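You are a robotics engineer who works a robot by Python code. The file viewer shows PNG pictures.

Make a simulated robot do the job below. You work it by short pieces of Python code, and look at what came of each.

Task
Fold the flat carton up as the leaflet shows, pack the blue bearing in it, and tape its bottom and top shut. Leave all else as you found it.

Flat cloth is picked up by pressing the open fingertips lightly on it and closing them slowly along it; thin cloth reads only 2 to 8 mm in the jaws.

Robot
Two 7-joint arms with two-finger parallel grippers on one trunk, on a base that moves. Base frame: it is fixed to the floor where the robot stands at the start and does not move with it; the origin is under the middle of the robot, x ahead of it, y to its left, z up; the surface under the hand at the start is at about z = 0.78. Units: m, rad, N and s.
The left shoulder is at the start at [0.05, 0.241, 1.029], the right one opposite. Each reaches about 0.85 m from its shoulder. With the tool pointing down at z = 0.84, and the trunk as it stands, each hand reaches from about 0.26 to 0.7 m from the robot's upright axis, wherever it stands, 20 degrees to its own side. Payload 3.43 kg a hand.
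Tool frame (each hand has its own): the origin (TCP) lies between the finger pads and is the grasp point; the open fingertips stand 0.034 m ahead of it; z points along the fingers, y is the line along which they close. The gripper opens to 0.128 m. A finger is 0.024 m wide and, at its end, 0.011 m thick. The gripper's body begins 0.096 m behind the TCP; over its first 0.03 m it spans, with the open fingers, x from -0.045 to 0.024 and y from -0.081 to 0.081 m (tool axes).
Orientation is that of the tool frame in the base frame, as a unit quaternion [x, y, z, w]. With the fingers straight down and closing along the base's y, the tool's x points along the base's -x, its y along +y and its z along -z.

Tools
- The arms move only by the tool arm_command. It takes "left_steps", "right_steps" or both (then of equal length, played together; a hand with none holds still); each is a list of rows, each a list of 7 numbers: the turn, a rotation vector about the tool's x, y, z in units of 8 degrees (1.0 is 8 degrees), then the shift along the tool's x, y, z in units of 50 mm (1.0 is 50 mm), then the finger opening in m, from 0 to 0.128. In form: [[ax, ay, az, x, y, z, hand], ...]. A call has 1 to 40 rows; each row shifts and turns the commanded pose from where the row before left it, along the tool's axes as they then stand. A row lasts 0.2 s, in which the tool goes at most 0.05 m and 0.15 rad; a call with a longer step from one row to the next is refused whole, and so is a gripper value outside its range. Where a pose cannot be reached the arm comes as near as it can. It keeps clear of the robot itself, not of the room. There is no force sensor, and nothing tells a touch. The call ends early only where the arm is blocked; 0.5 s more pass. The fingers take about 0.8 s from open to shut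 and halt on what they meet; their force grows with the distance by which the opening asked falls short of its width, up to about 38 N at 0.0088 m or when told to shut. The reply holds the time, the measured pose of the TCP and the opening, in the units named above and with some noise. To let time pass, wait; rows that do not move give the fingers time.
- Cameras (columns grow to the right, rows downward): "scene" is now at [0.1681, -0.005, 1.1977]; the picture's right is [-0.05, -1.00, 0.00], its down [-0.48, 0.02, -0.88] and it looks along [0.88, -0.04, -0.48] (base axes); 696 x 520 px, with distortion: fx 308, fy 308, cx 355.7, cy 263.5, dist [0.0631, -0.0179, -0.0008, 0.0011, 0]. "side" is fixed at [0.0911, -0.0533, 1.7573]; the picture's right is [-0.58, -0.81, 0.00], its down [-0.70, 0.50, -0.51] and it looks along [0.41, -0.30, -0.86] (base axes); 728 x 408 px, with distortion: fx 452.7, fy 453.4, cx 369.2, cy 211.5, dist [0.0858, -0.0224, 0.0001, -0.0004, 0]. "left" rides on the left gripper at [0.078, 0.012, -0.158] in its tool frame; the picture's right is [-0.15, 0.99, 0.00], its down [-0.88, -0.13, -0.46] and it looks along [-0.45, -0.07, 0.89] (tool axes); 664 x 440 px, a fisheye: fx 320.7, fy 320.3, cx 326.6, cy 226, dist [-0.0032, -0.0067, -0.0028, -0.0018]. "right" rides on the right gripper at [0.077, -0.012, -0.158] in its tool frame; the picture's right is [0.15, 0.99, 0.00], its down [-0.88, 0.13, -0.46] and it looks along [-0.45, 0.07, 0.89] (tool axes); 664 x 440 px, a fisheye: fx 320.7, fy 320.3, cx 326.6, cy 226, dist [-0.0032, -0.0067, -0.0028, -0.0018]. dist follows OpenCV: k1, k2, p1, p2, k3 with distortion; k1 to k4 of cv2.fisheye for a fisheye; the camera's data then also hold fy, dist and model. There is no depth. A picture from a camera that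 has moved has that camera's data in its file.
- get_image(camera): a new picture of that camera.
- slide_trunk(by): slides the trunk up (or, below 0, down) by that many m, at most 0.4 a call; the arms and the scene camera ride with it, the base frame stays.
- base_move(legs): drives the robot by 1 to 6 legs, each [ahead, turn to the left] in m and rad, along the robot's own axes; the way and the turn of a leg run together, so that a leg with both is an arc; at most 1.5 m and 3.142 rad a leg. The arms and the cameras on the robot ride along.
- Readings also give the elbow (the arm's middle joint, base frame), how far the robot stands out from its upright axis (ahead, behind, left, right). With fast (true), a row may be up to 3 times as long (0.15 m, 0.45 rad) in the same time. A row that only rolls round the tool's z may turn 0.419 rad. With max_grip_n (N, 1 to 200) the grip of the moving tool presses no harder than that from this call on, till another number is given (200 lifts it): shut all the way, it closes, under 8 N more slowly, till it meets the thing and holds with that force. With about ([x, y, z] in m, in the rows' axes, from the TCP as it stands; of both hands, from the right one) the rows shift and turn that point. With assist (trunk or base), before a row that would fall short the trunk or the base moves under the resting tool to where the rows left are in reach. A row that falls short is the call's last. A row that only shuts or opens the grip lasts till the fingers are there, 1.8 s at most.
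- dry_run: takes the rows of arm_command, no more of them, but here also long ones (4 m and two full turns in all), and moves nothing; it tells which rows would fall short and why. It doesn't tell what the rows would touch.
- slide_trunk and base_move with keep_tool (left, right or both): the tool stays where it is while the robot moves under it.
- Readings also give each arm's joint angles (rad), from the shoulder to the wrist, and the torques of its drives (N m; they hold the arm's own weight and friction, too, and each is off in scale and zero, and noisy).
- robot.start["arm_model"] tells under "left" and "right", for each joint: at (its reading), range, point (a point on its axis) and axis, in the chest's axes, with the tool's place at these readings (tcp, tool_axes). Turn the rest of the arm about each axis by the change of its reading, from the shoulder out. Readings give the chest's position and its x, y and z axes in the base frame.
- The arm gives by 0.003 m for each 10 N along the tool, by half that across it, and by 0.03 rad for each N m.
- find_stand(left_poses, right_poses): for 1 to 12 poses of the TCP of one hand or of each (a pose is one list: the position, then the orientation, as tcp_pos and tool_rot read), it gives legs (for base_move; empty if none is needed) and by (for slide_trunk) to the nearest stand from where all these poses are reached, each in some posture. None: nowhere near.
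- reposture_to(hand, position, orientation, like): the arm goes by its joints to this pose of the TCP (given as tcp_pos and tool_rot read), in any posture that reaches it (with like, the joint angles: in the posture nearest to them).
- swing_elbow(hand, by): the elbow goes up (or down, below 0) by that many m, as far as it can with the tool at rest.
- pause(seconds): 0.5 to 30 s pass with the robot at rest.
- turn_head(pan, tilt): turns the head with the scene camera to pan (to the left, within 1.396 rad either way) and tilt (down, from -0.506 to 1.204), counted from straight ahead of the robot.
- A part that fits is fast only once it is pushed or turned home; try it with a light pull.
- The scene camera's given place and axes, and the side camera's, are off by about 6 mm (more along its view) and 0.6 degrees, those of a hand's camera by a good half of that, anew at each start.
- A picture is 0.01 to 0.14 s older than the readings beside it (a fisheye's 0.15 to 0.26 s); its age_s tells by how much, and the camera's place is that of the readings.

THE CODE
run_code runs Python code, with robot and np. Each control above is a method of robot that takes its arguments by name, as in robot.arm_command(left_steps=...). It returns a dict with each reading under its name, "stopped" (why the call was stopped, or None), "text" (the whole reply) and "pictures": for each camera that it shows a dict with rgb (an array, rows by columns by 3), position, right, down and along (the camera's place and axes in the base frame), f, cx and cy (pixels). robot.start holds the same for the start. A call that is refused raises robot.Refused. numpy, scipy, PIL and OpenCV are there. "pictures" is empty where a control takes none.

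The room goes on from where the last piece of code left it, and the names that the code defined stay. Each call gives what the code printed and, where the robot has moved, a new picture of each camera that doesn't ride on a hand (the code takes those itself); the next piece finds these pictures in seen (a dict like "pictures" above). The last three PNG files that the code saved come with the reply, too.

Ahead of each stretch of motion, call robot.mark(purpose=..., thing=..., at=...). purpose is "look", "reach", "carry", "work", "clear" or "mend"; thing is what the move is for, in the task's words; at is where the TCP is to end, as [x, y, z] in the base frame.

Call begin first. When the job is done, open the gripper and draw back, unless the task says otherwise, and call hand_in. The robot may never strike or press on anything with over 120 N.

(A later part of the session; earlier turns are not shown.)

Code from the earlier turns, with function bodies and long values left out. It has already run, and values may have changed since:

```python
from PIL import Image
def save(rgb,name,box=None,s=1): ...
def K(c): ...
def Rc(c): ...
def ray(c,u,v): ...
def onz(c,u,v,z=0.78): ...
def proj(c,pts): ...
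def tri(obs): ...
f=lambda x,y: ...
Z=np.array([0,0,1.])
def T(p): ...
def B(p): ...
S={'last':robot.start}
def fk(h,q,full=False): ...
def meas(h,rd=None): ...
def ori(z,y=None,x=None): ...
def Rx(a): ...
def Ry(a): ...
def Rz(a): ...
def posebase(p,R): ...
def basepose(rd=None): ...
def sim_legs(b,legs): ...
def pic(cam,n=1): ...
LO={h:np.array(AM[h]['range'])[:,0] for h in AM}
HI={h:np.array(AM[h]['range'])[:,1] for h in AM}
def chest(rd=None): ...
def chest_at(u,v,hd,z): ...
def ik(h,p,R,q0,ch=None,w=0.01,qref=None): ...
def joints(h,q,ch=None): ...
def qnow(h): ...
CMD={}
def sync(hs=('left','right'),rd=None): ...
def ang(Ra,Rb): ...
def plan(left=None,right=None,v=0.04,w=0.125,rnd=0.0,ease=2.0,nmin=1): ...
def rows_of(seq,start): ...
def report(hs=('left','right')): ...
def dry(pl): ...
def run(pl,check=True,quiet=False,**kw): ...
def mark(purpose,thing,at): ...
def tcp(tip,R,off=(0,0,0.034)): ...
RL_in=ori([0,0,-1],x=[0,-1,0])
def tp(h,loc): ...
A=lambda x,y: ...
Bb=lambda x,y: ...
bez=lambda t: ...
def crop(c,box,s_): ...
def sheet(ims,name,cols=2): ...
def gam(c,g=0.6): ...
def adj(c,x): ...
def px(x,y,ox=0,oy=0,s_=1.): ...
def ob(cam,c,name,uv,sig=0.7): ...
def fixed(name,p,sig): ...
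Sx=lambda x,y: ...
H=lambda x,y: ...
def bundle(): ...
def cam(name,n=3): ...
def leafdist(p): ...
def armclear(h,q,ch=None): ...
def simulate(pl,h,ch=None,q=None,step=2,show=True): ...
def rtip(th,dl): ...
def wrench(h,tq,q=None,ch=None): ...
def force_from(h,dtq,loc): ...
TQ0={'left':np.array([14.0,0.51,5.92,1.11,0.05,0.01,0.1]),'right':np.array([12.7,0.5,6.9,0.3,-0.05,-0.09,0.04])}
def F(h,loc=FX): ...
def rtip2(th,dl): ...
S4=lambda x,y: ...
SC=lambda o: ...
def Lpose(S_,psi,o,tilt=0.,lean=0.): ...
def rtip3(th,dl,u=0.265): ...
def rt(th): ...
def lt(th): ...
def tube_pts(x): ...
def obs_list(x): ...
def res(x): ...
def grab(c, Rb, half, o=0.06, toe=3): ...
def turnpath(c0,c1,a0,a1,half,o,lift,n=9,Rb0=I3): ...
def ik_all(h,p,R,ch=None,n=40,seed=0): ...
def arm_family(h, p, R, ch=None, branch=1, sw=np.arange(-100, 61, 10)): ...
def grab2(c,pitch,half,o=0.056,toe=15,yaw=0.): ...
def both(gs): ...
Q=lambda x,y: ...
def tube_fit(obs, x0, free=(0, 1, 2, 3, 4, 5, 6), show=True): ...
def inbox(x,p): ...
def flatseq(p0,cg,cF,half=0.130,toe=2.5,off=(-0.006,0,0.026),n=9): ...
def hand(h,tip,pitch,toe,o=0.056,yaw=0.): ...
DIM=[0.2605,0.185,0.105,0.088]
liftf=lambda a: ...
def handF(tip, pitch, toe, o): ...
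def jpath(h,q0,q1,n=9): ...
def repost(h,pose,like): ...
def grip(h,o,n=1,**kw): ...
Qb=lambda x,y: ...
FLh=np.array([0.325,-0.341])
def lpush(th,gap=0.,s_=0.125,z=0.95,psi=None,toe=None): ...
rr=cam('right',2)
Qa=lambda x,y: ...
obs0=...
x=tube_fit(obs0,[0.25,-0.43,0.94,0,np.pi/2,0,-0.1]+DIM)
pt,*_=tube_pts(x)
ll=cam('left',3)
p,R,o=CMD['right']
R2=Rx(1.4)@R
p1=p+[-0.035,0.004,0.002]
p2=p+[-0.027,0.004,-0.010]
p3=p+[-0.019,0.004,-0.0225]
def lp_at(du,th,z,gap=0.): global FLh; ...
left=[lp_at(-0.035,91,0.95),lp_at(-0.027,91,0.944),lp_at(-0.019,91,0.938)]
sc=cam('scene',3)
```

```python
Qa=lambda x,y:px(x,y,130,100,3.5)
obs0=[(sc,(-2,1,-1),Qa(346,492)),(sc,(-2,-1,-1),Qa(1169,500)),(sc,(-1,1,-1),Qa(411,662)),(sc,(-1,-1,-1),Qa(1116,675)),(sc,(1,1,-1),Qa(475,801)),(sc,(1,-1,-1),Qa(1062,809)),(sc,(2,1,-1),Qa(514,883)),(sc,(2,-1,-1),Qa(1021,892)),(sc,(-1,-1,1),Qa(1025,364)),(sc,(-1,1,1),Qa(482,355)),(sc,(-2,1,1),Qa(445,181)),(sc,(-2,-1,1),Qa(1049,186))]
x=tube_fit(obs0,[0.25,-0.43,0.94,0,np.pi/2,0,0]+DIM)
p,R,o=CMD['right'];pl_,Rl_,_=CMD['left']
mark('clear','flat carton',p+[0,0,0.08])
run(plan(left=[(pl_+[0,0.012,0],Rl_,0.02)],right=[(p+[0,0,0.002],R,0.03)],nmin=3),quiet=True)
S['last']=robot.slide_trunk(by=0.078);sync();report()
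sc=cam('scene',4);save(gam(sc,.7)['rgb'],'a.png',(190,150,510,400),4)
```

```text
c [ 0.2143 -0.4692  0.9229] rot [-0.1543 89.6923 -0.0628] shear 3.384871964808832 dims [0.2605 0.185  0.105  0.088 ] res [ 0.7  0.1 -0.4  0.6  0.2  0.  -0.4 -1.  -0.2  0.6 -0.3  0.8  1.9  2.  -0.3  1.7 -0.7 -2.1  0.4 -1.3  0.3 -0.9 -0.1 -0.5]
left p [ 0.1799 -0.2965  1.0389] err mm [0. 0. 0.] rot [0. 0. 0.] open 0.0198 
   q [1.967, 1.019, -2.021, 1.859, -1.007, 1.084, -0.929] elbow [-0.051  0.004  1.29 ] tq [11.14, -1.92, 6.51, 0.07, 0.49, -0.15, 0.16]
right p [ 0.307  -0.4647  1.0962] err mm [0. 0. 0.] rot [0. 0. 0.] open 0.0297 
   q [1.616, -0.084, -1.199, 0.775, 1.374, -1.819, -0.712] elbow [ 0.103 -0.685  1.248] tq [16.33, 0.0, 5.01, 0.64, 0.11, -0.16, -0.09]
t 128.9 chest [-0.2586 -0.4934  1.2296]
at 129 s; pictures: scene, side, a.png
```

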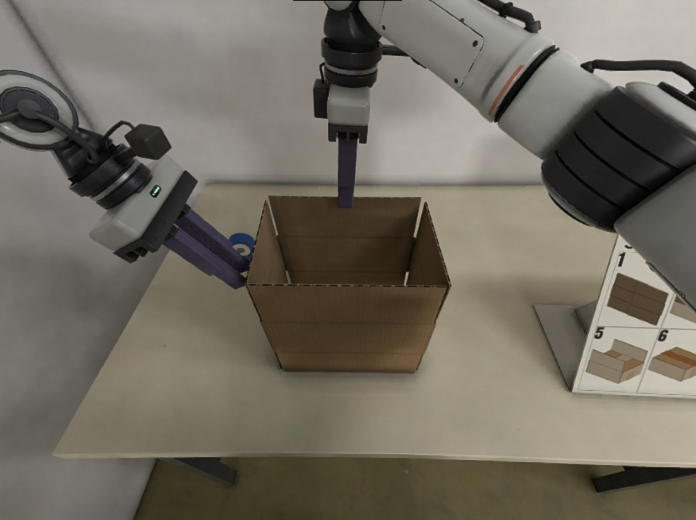

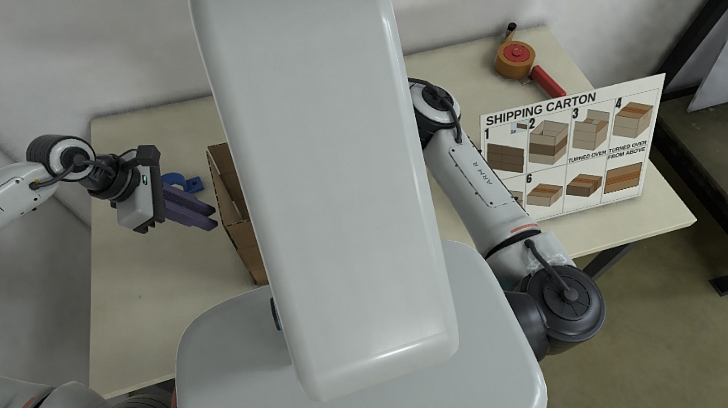

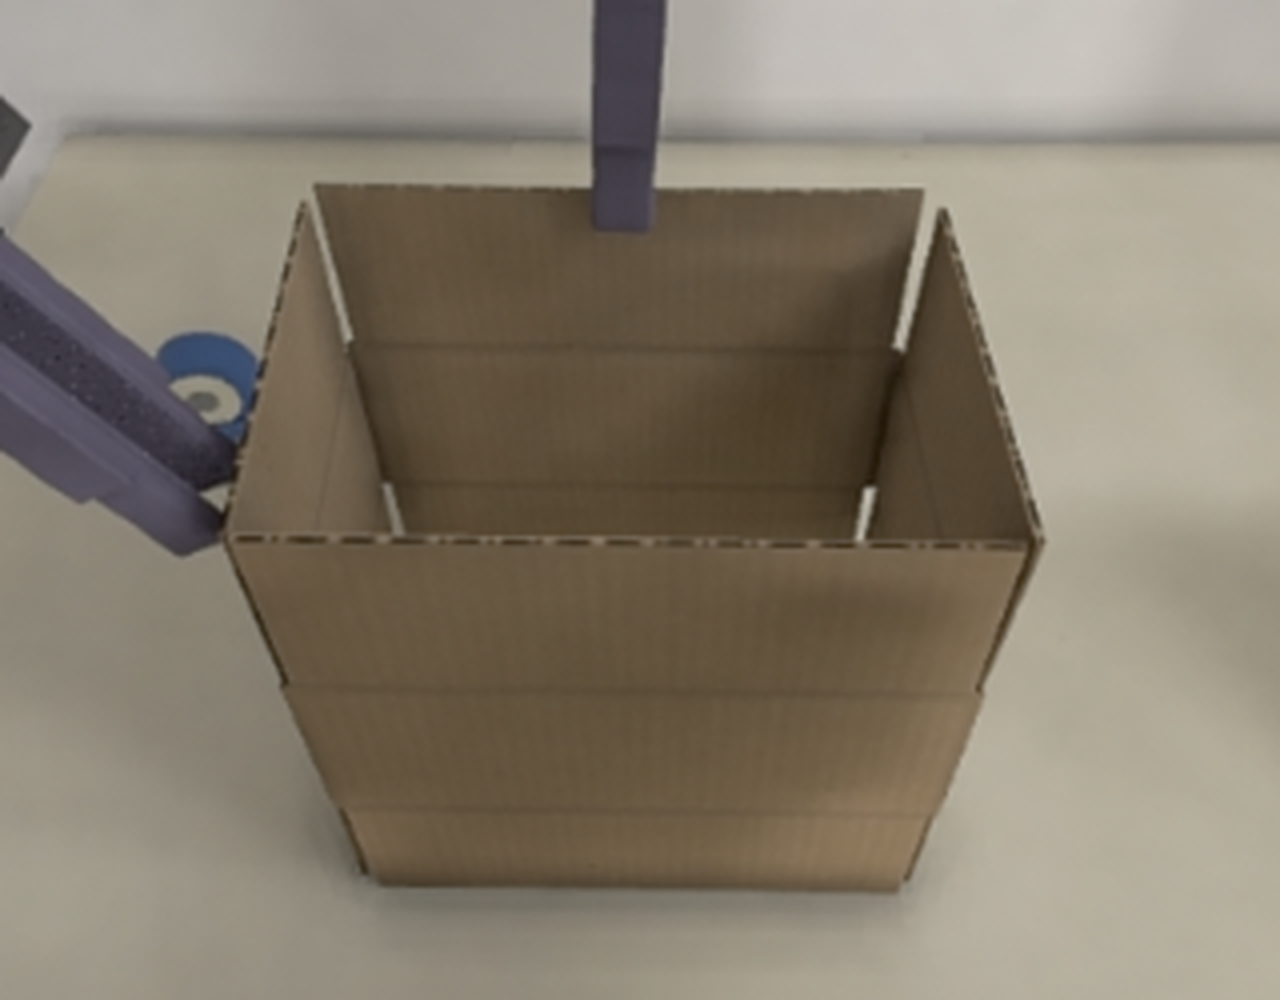

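```python
Qa=lambda x,y:px(x,y,190,150,4)
obs0=[(sc,(-2,1,-1),Qa(232,539)),(sc,(-2,-1,-1),Qa(1031,546)),(sc,(-1,1,-1),Qa(281,686)),(sc,(-1,-1,-1),Qa(984,691)),(sc,(1,1,-1),Qa(340,807)),(sc,(1,-1,-1),Qa(937,815)),(sc,(2,1,-1),Qa(377,884)),(sc,(2,-1,-1),Qa(897,891)),(sc,(-1,-1,1),Qa(901,351)),(sc,(-1,1,1),Qa(346,343)),(sc,(-2,1,1),Qa(315,184)),(sc,(-2,-1,1),Qa(923,189)),(sc,(1,1,1),Qa(381,483)),(sc,(1,-1,1),Qa(879,487))]
x=tube_fit(obs0,[0.25,-0.43,0.94,0,np.pi/2,0,0]+DIM)
BC=x[:2].copy();ZH=0.9705
def flap_pose(hinge,inw,phi,R,o,s_in=0.072,gap=0.,th=0.003):
    # hinge: point on the crease; inw: unit vector into the box; phi: fold angle; R: hand orientation (fingers side by side along the crease)
    f=np.deg2rad(phi);inw=np.array(inw,float);d=inw*np.sin(f)+Z*np.cos(f);n=-inw*np.cos(f)+Z*np.sin(f)
    sx=np.sign(R[:,0]@inw);Ein=np.array([0.012*sx,0,0.034]);Eout=np.array([-0.012*sx,0,0.034])
    if (R@(Eout-Ein))@n>=0: E,s_=Ein,s_in
    else: E,s_=Eout,s_in-0.024
    return (np.array(hinge)+d*s_+n*(th+gap)-R@E,R,o)
RLs=Rx(-15)@RL_in;RRs=Rx(15)@RL_in
def shortL(phi,gap=0.,o=0.07): return flap_pose([BC[0],BC[1]+0.127,ZH],[0,-1,0],phi,RLs,o,gap=gap)
def shortR(phi,gap=0.,o=0.07): return flap_pose([BC[0],BC[1]-0.127,ZH],[0,1,0],phi,RRs,o,gap=gap)
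p,R,o=CMD['right']
r0=shortR(0,0.02)
right=[(p+[-0.01,-0.01,0.02],R,0.04),(r0[0]+[0.02,0.02,0.05],Rx(8)@RL_in,0.06),(r0[0]+[0,-0.005,0.025],RRs,0.07),shortR(0,0.008)]
l0=shortL(0,0.02)
left=[(CMD['left'][0]+[0.005,0.003,0.005],CMD['left'][1],0.03),(l0[0]+[-0.01,0.005,-0.005],Rx(-20)@RL_in,0.06),(l0[0],RLs,0.07),shortL(0,0.008)]
mark('reach','flat carton',right[-1][0])
run(plan(left=left,right=right,v=[0.02,0.035,0.03,0.02],rnd=0.5))
TQ0['left']=np.array(S['last']['left_joint torques']);TQ0['right']=np.array(S['last']['right_joint torques'])
phs=[0,12,25,40]
mark('work','flat carton',shortR(90)[0])
run(plan(left=[shortL(a) for a in phs],right=[shortR(a) for a in phs],v=0.01))
print(F('left'),F('right'))
sc=cam('scene',3);save(gam(sc,.7)['rgb'],'a.png',(190,150,510,400),4)
```

```text
c [ 0.2141 -0.4686  0.9234] rot [-0.3376 89.8256  0.6495] shear 2.7938341037182 dims [0.2605 0.185  0.105  0.088 ] res [ 0.3  0.3 -0.8  0.3  0.6 -0.4  0.1 -0.1 -0.6  0.9 -0.3  0.2  0.8  1.8 -0.   1.2 -0.3 -2.   0.3 -1.3  0.3 -0.5 -0.1 -0.2  0.8 -0.4 -2.3 -0.2]
left p [ 0.2135 -0.3111  1.0725] err mm [-0.6 -0.9  0.3] rot [ 0.  -0.1  0.1] open 0.0708 
   q [2.053, 0.773, -2.014, 1.709, -1.058, 1.248, -0.794] elbow [-0.002 -0.044  1.333] tq [12.31, -1.44, 5.81, -0.97, 0.16, -0.24, 0.16]
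right p [ 0.2148 -0.6287  1.0721] err mm [ 0.7 -1.8 -0.1] rot [-0.2 -0.  -0.3] open 0.0695 
   q [1.466, 0.723, -1.213, 1.731, 1.672, -1.648, -0.534] elbow [ 0.045 -0.923  1.212] tq [12.59, 0.27, 7.08, 0.22, 0.13, 0.27, 0.03]
t 131.5 chest [-0.2582 -0.4937  1.2315]
left p [ 0.2135 -0.3652  1.0579] err mm [-0.6 -0.   0.6] rot [ 0.  -0.1 -0. ] open 0.0708 
   q [2.005, 0.641, -1.991, 1.7, -1.077, 1.182, -0.682] elbow [ 0.023 -0.075  1.334] tq [12.36, -2.1, 6.68, -0.78, 0.7, -1.12, 0.22]
right p [ 0.2154 -0.5744  1.0588] err mm [ 1.3 -2.4  1.5] rot [-0.1 -0.  -0.2] open 0.0695 
   q [1.452, 0.585, -1.241, 1.698, 1.616, -1.611, -0.443] elbow [ 0.067 -0.887  1.208] tq [12.59, -2.23, 7.2, 0.76, 0.66, 1.12, 0.05]
t 133.6 chest [-0.2583 -0.4936  1.2315]
[ 0.5718 -3.035  -0.0456] [-0.2387  4.9374 -0.6025]
at 134 s; pictures: scene, side, a.png
```

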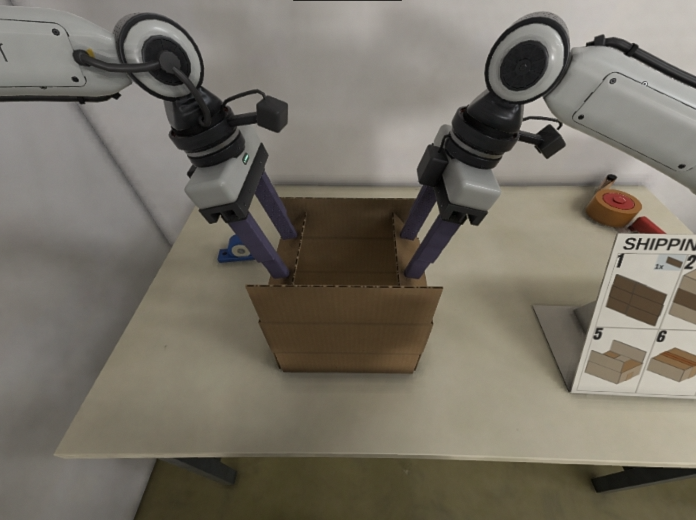

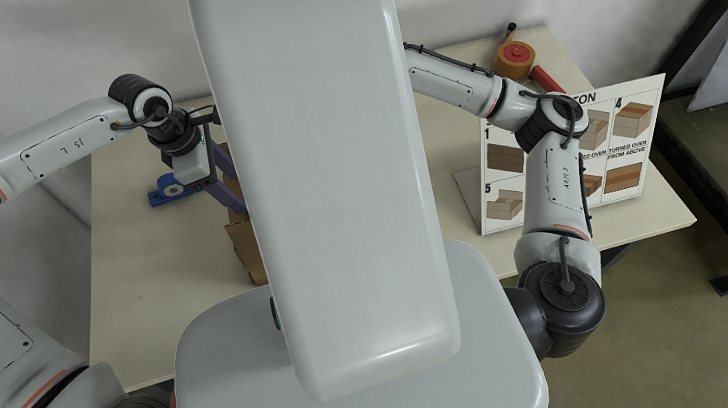

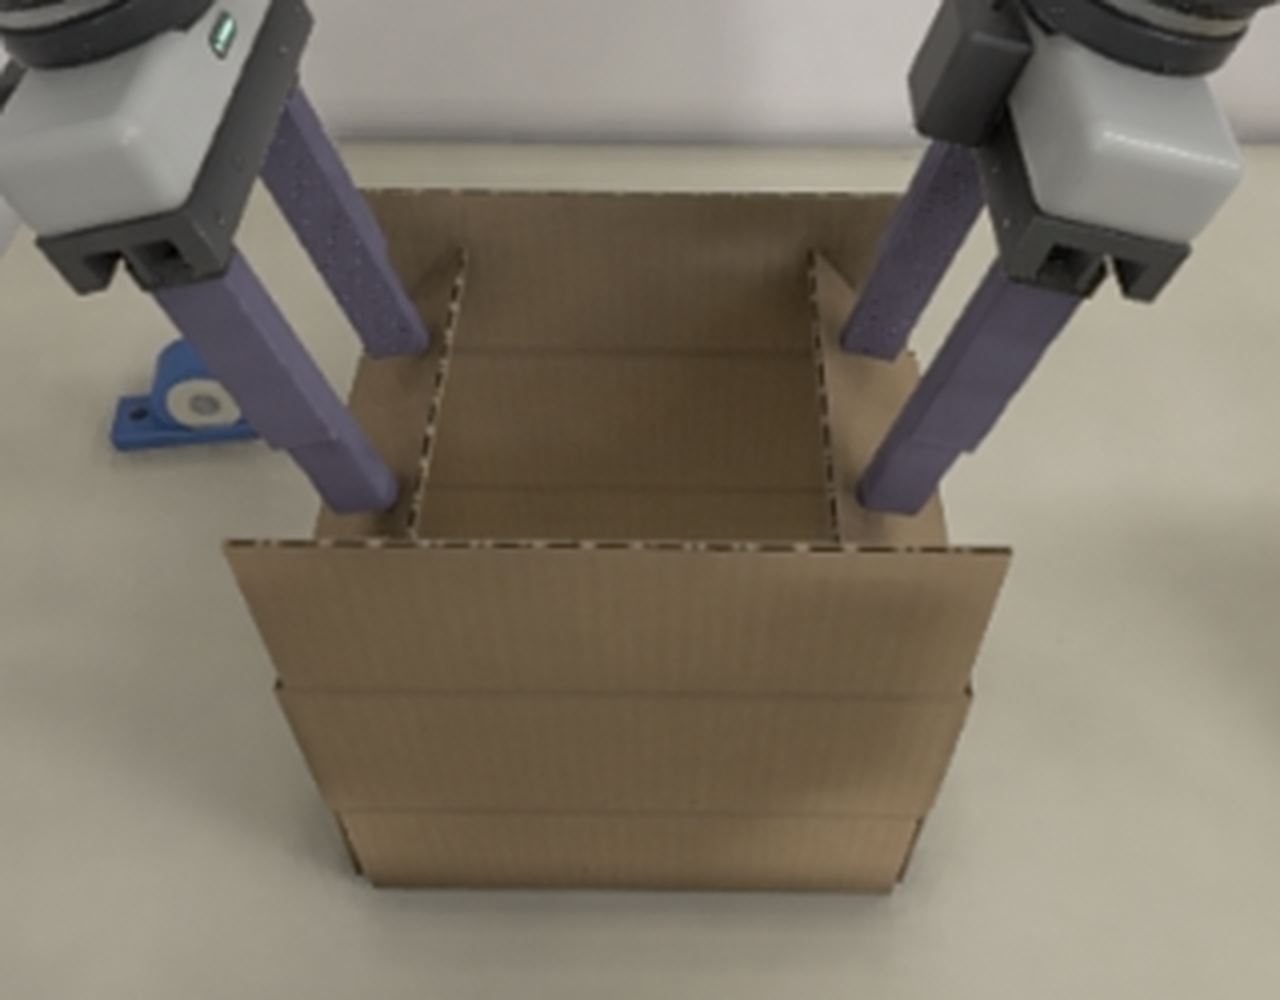

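```python
for phs in([52,64,75,87,100],[110,120],[128,135]):
    mark('work','flat carton',shortR(phs[-1])[0])
    run(plan(left=[shortL(a) for a in phs],right=[shortR(a) for a in phs],v=0.011),quiet=True)
    fl,fr=F('left'),F('right');el=(meas('left')[0]-CMD['left'][0])*1000;er=(meas('right')[0]-CMD['right'][0])*1000
    print(phs[-1],fl,fr,el,er)
    if max(np.linalg.norm(fl),np.linalg.norm(fr))>13: break
sc=cam('scene',3);save(gam(sc,.7)['rgb'],'a.png',(190,150,510,400),4)
ll=cam('left',2);save(gam(ll,.7)['rgb'],'c.png',None,1.4)
```

```text
100 [ 0.5838 -0.2204 -2.1256] [-1.9294  0.129  -2.9267] [-1.7057 -1.4865  2.9334] [ 0.5386 -0.1408  3.7334]
120 [ 0.4139  5.8866 -0.963 ] [-1.2654 -3.1944 -1.6917] [-0.1754 -2.3935  1.4546] [-0.0145  1.0007  2.6546]
135 [-1.6015  5.0817  0.1936] [-1.46   -2.6988 -1.6627] [-0.2143 -4.1193  1.6725] [-0.8862 -0.132   1.8725]
at 138 s; pictures: scene, side, a.png, c.png
```

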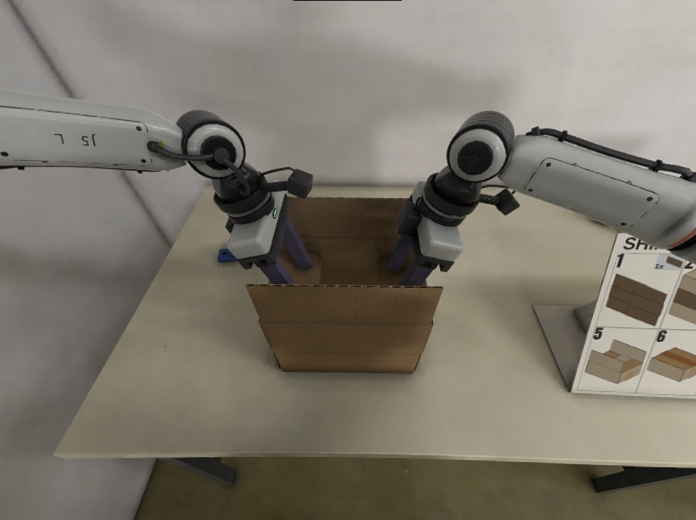

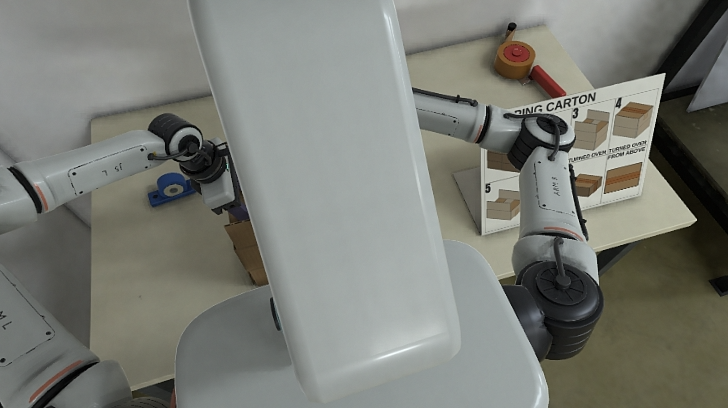

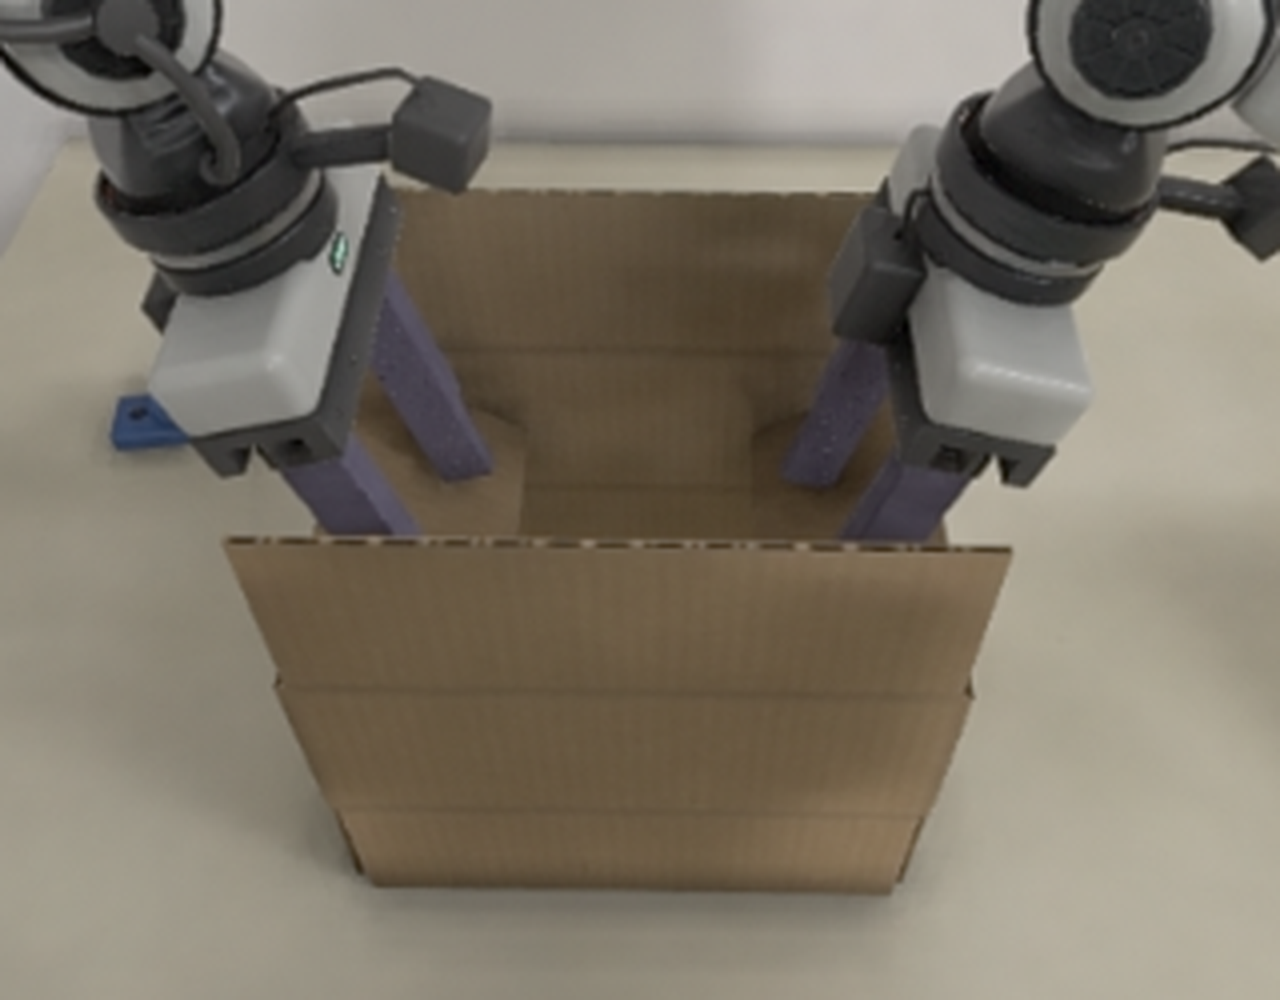

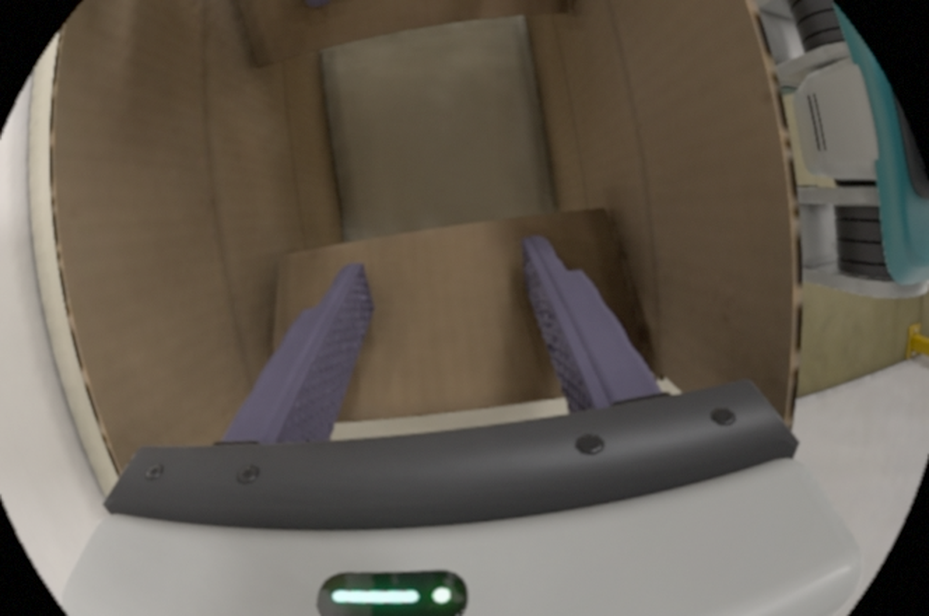

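```python
phs=[122,108,94,80]
l_=shortL(75);r_=shortR(75)
mark('clear','flat carton',r_[0]+[0,-0.02,0.09])
run(plan(left=[shortL(a) for a in phs]+[(l_[0]+[0,0.02,0.095],l_[1],0.07)],right=[shortR(a) for a in phs]+[(r_[0]+[0,-0.02,0.095],r_[1],0.07)],v=[0.014]*4+[0.03],rnd=0.4))
sc=cam('scene',3);save(gam(sc,.7)['rgb'],'a.png',(190,150,510,400),4)
ll=cam('left',2);save(gam(ll,.7)['rgb'],'c.png',None,1.6)
```

```text
left p [ 0.2119 -0.371   1.1176] err mm [-2.2 -1.   0.8] rot [-0.1 -0.1  0.1] open 0.0708 
   q [2.098, 0.62, -1.941, 1.649, -0.988, 1.29, -0.682] elbow [ 0.016 -0.084  1.36 ] tq [13.27, -0.67, 5.9, -1.34, 0.25, -0.12, 0.07]
right p [ 0.214  -0.5687  1.1181] err mm [-0.  -1.5  1.3] rot [ 0.  -0.1 -0.3] open 0.0697 
   q [1.557, 0.543, -1.192, 1.641, 1.698, -1.702, -0.421] elbow [ 0.073 -0.871  1.235] tq [13.66, -0.35, 7.02, 0.14, 0.19, 0.19, -0.06]
t 140.1 chest [-0.2587 -0.4937  1.233 ]
at 140 s; pictures: scene, side, a.png, c.png
```

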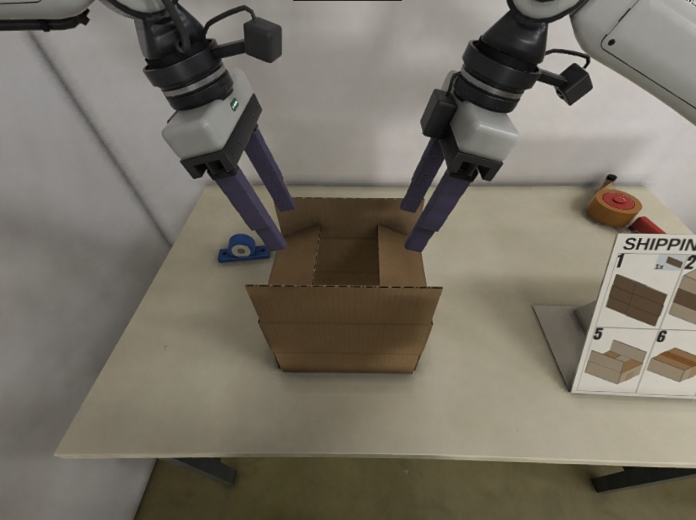

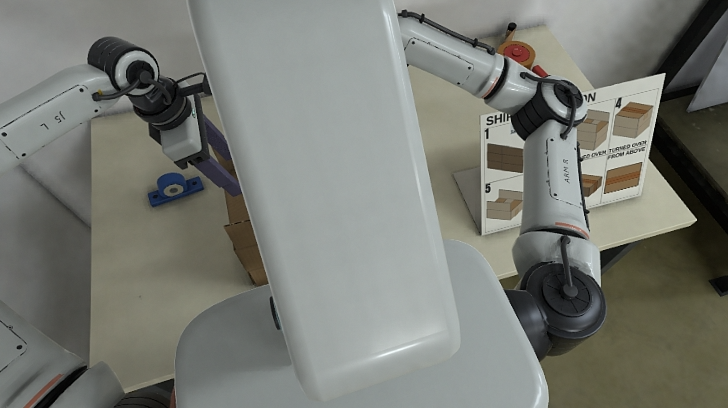

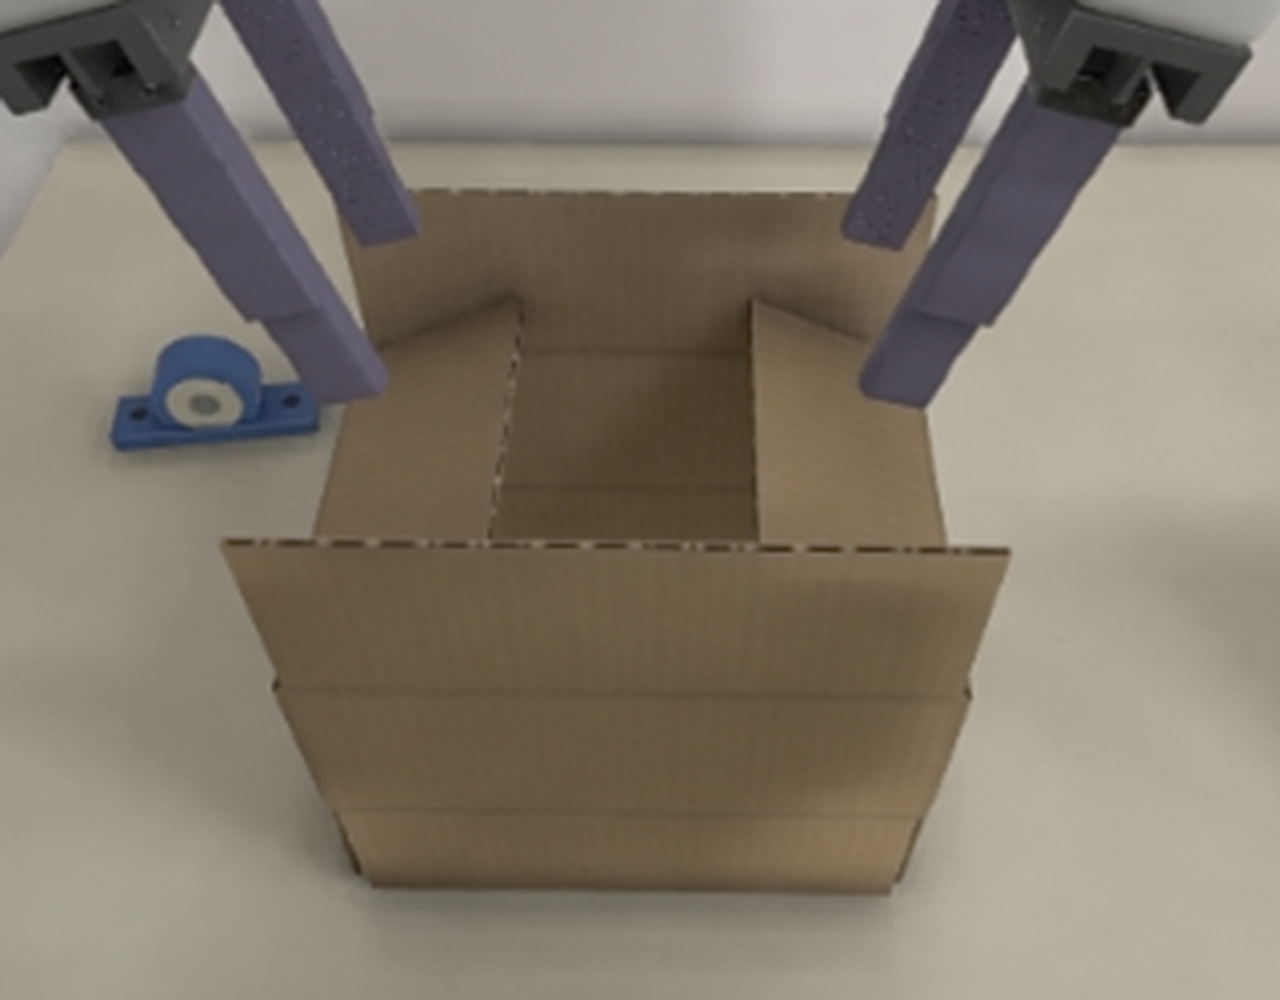

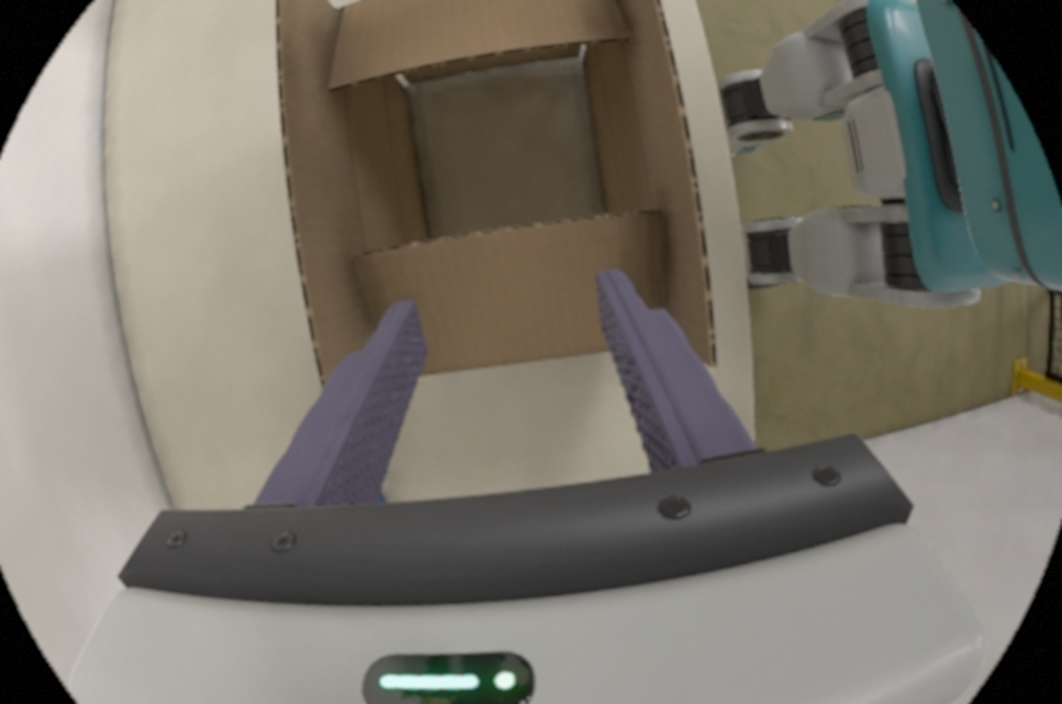

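```python
import inspect
report()
```

```text
left p [ 0.2119 -0.371   1.1176] err mm [-2.2 -1.   0.8] rot [-0.1 -0.1  0.1] open 0.0708 
   q [2.098, 0.62, -1.941, 1.649, -0.988, 1.29, -0.682] elbow [ 0.016 -0.084  1.36 ] tq [13.27, -0.67, 5.9, -1.34, 0.25, -0.12, 0.07]
right p [ 0.214  -0.5687  1.1181] err mm [-0.  -1.5  1.3] rot [ 0.  -0.1 -0.3] open 0.0697 
   q [1.557, 0.543, -1.192, 1.641, 1.698, -1.702, -0.421] elbow [ 0.073 -0.871  1.235] tq [13.66, -0.35, 7.02, 0.14, 0.19, 0.19, -0.06]
t 140.1 chest [-0.2587 -0.4937  1.233 ]
at 140 s; pictures: none, as the robot has not moved
```

```python
sc=cam('scene');sd=cam('side');ll=cam('left');rr=cam('right')
save(sc['rgb'],'a.png',s=1.6);
im=np.concatenate([ll['rgb'],rr['rgb']],1);save(im,'b.png',s=1.3)
save(sd['rgb'],'c.png',s=1.6)
print(LO,HI)
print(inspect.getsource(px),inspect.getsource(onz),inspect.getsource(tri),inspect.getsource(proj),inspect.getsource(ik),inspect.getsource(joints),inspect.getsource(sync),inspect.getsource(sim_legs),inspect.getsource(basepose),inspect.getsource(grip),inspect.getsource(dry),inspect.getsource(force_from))
```

```text
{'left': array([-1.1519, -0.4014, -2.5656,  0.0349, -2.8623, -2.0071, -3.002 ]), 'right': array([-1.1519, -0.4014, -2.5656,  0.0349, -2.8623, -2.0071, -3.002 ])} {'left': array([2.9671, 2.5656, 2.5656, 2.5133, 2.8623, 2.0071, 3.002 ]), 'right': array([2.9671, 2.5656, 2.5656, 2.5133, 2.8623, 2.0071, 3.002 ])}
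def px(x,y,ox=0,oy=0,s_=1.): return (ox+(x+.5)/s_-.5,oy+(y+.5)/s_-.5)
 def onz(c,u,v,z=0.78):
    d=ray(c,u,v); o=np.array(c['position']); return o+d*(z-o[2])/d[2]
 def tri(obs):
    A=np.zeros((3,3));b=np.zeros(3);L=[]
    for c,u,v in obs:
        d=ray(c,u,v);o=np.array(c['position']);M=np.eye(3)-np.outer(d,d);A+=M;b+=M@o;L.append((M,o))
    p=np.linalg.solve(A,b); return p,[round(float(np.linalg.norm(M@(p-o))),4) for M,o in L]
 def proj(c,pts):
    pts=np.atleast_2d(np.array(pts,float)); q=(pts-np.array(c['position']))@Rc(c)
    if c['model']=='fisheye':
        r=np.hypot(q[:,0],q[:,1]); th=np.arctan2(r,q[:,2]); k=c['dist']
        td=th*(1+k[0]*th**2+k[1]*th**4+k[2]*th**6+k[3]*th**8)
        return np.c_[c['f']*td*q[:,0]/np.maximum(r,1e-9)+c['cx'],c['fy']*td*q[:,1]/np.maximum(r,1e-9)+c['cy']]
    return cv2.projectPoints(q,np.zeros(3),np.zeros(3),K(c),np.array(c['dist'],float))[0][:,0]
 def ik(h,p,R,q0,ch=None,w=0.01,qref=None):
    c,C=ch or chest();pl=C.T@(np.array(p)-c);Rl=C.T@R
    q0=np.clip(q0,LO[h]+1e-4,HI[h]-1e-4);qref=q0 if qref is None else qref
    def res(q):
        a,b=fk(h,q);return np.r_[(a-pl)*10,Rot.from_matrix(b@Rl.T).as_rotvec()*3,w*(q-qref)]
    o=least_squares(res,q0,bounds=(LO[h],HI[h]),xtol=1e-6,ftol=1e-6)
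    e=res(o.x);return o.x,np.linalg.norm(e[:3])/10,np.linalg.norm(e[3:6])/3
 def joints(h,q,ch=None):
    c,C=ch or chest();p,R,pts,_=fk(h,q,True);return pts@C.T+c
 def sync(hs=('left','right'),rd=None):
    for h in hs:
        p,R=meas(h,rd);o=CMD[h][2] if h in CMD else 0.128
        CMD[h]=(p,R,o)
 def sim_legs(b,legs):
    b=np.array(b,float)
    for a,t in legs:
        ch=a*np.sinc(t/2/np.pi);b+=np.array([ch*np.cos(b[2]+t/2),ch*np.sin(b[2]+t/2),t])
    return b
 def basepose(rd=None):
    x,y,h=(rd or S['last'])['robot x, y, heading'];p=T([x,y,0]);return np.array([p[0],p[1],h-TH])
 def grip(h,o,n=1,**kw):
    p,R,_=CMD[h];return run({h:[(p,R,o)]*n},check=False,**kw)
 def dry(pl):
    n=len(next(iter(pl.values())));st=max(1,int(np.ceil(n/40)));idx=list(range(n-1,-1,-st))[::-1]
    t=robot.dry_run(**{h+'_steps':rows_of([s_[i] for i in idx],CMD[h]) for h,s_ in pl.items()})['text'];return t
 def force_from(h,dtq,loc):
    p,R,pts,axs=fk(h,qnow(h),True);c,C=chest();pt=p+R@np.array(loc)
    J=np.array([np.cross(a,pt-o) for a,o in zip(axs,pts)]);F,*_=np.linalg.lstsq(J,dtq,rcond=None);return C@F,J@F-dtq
at 140 s; pictures: a.png, b.png, c.png
```

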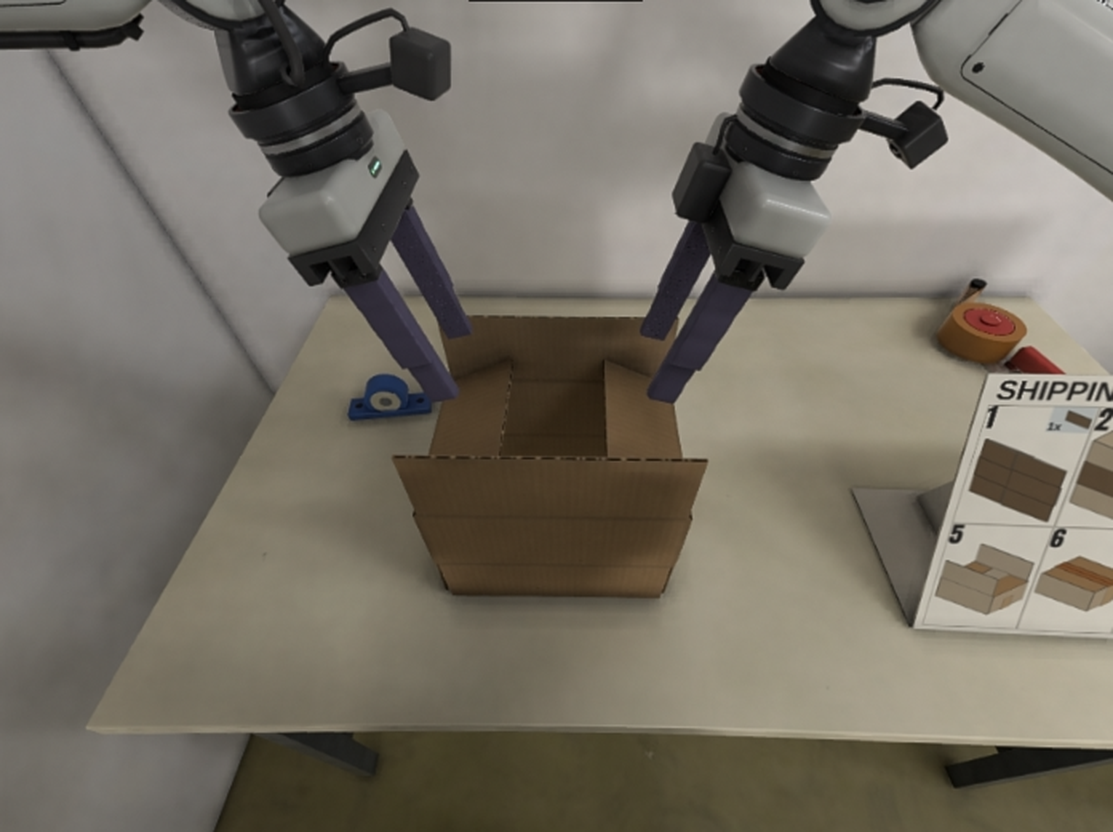

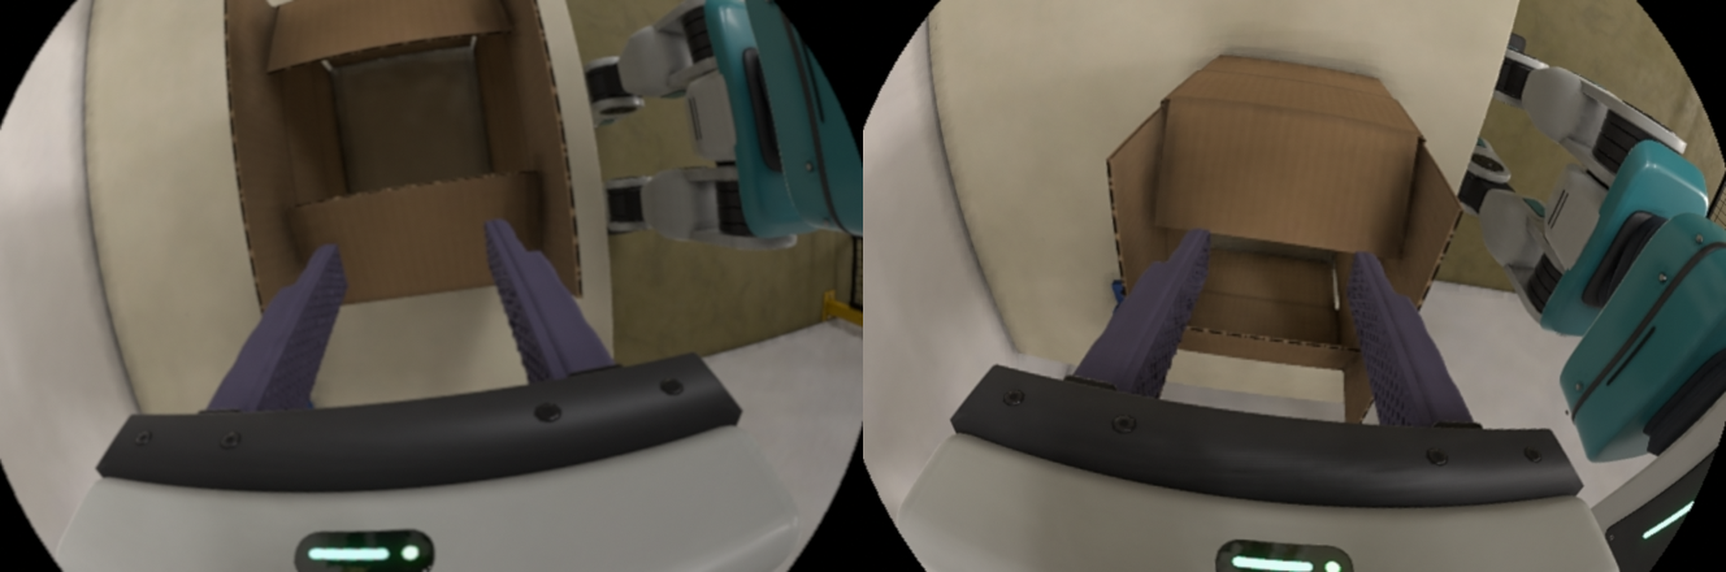

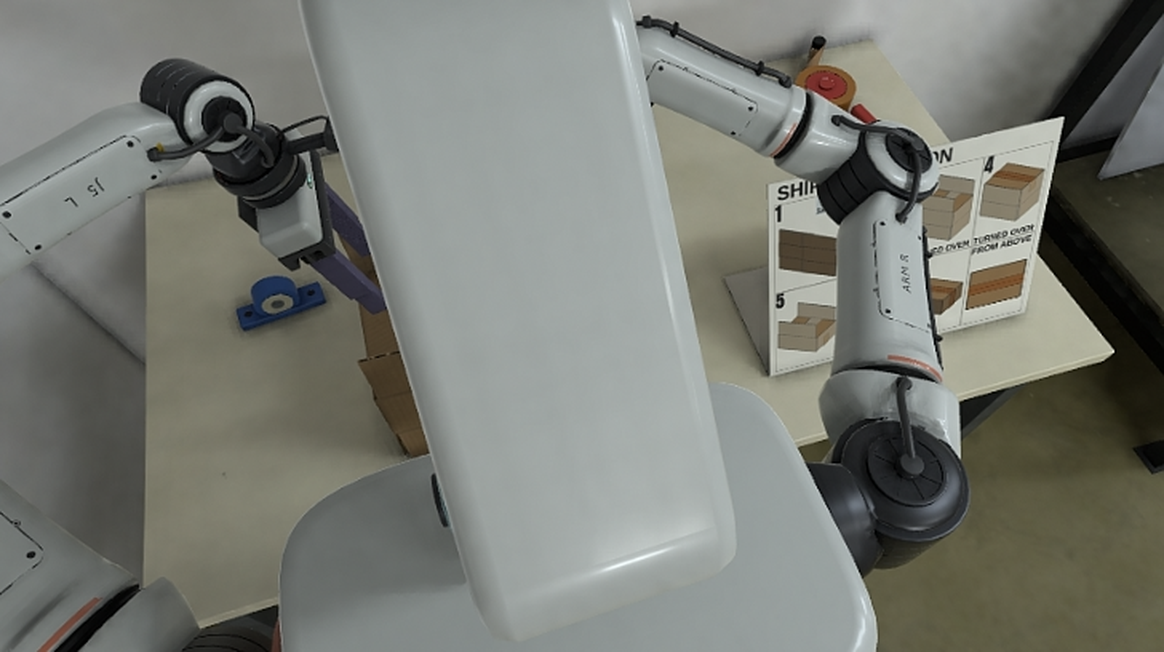

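```python
sc=cam('scene',12);sd=cam('side',12)
a=Image.fromarray(sc['rgb'].astype(np.uint8)).crop((570,160,696,250)).resize((126*7,90*7),Image.LANCZOS)
b=Image.fromarray(sd['rgb'].astype(np.uint8)).crop((470,10,596,100)).resize((126*7,90*7),Image.LANCZOS)
im=Image.new('RGB',(126*14,90*7));im.paste(a,(0,0));im.paste(b,(126*7,0));im.save('a.png')
save(sc['rgb'],'b.png',(230,180,460,390),s=5)
import os;print([f for f in os.listdir('.')][:50])
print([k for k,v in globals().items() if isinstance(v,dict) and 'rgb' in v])
```

```text
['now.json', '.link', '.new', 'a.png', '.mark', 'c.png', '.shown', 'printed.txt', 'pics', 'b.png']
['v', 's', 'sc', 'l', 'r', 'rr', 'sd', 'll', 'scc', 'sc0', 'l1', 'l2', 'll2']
at 140 s; pictures: a.png, b.png
```

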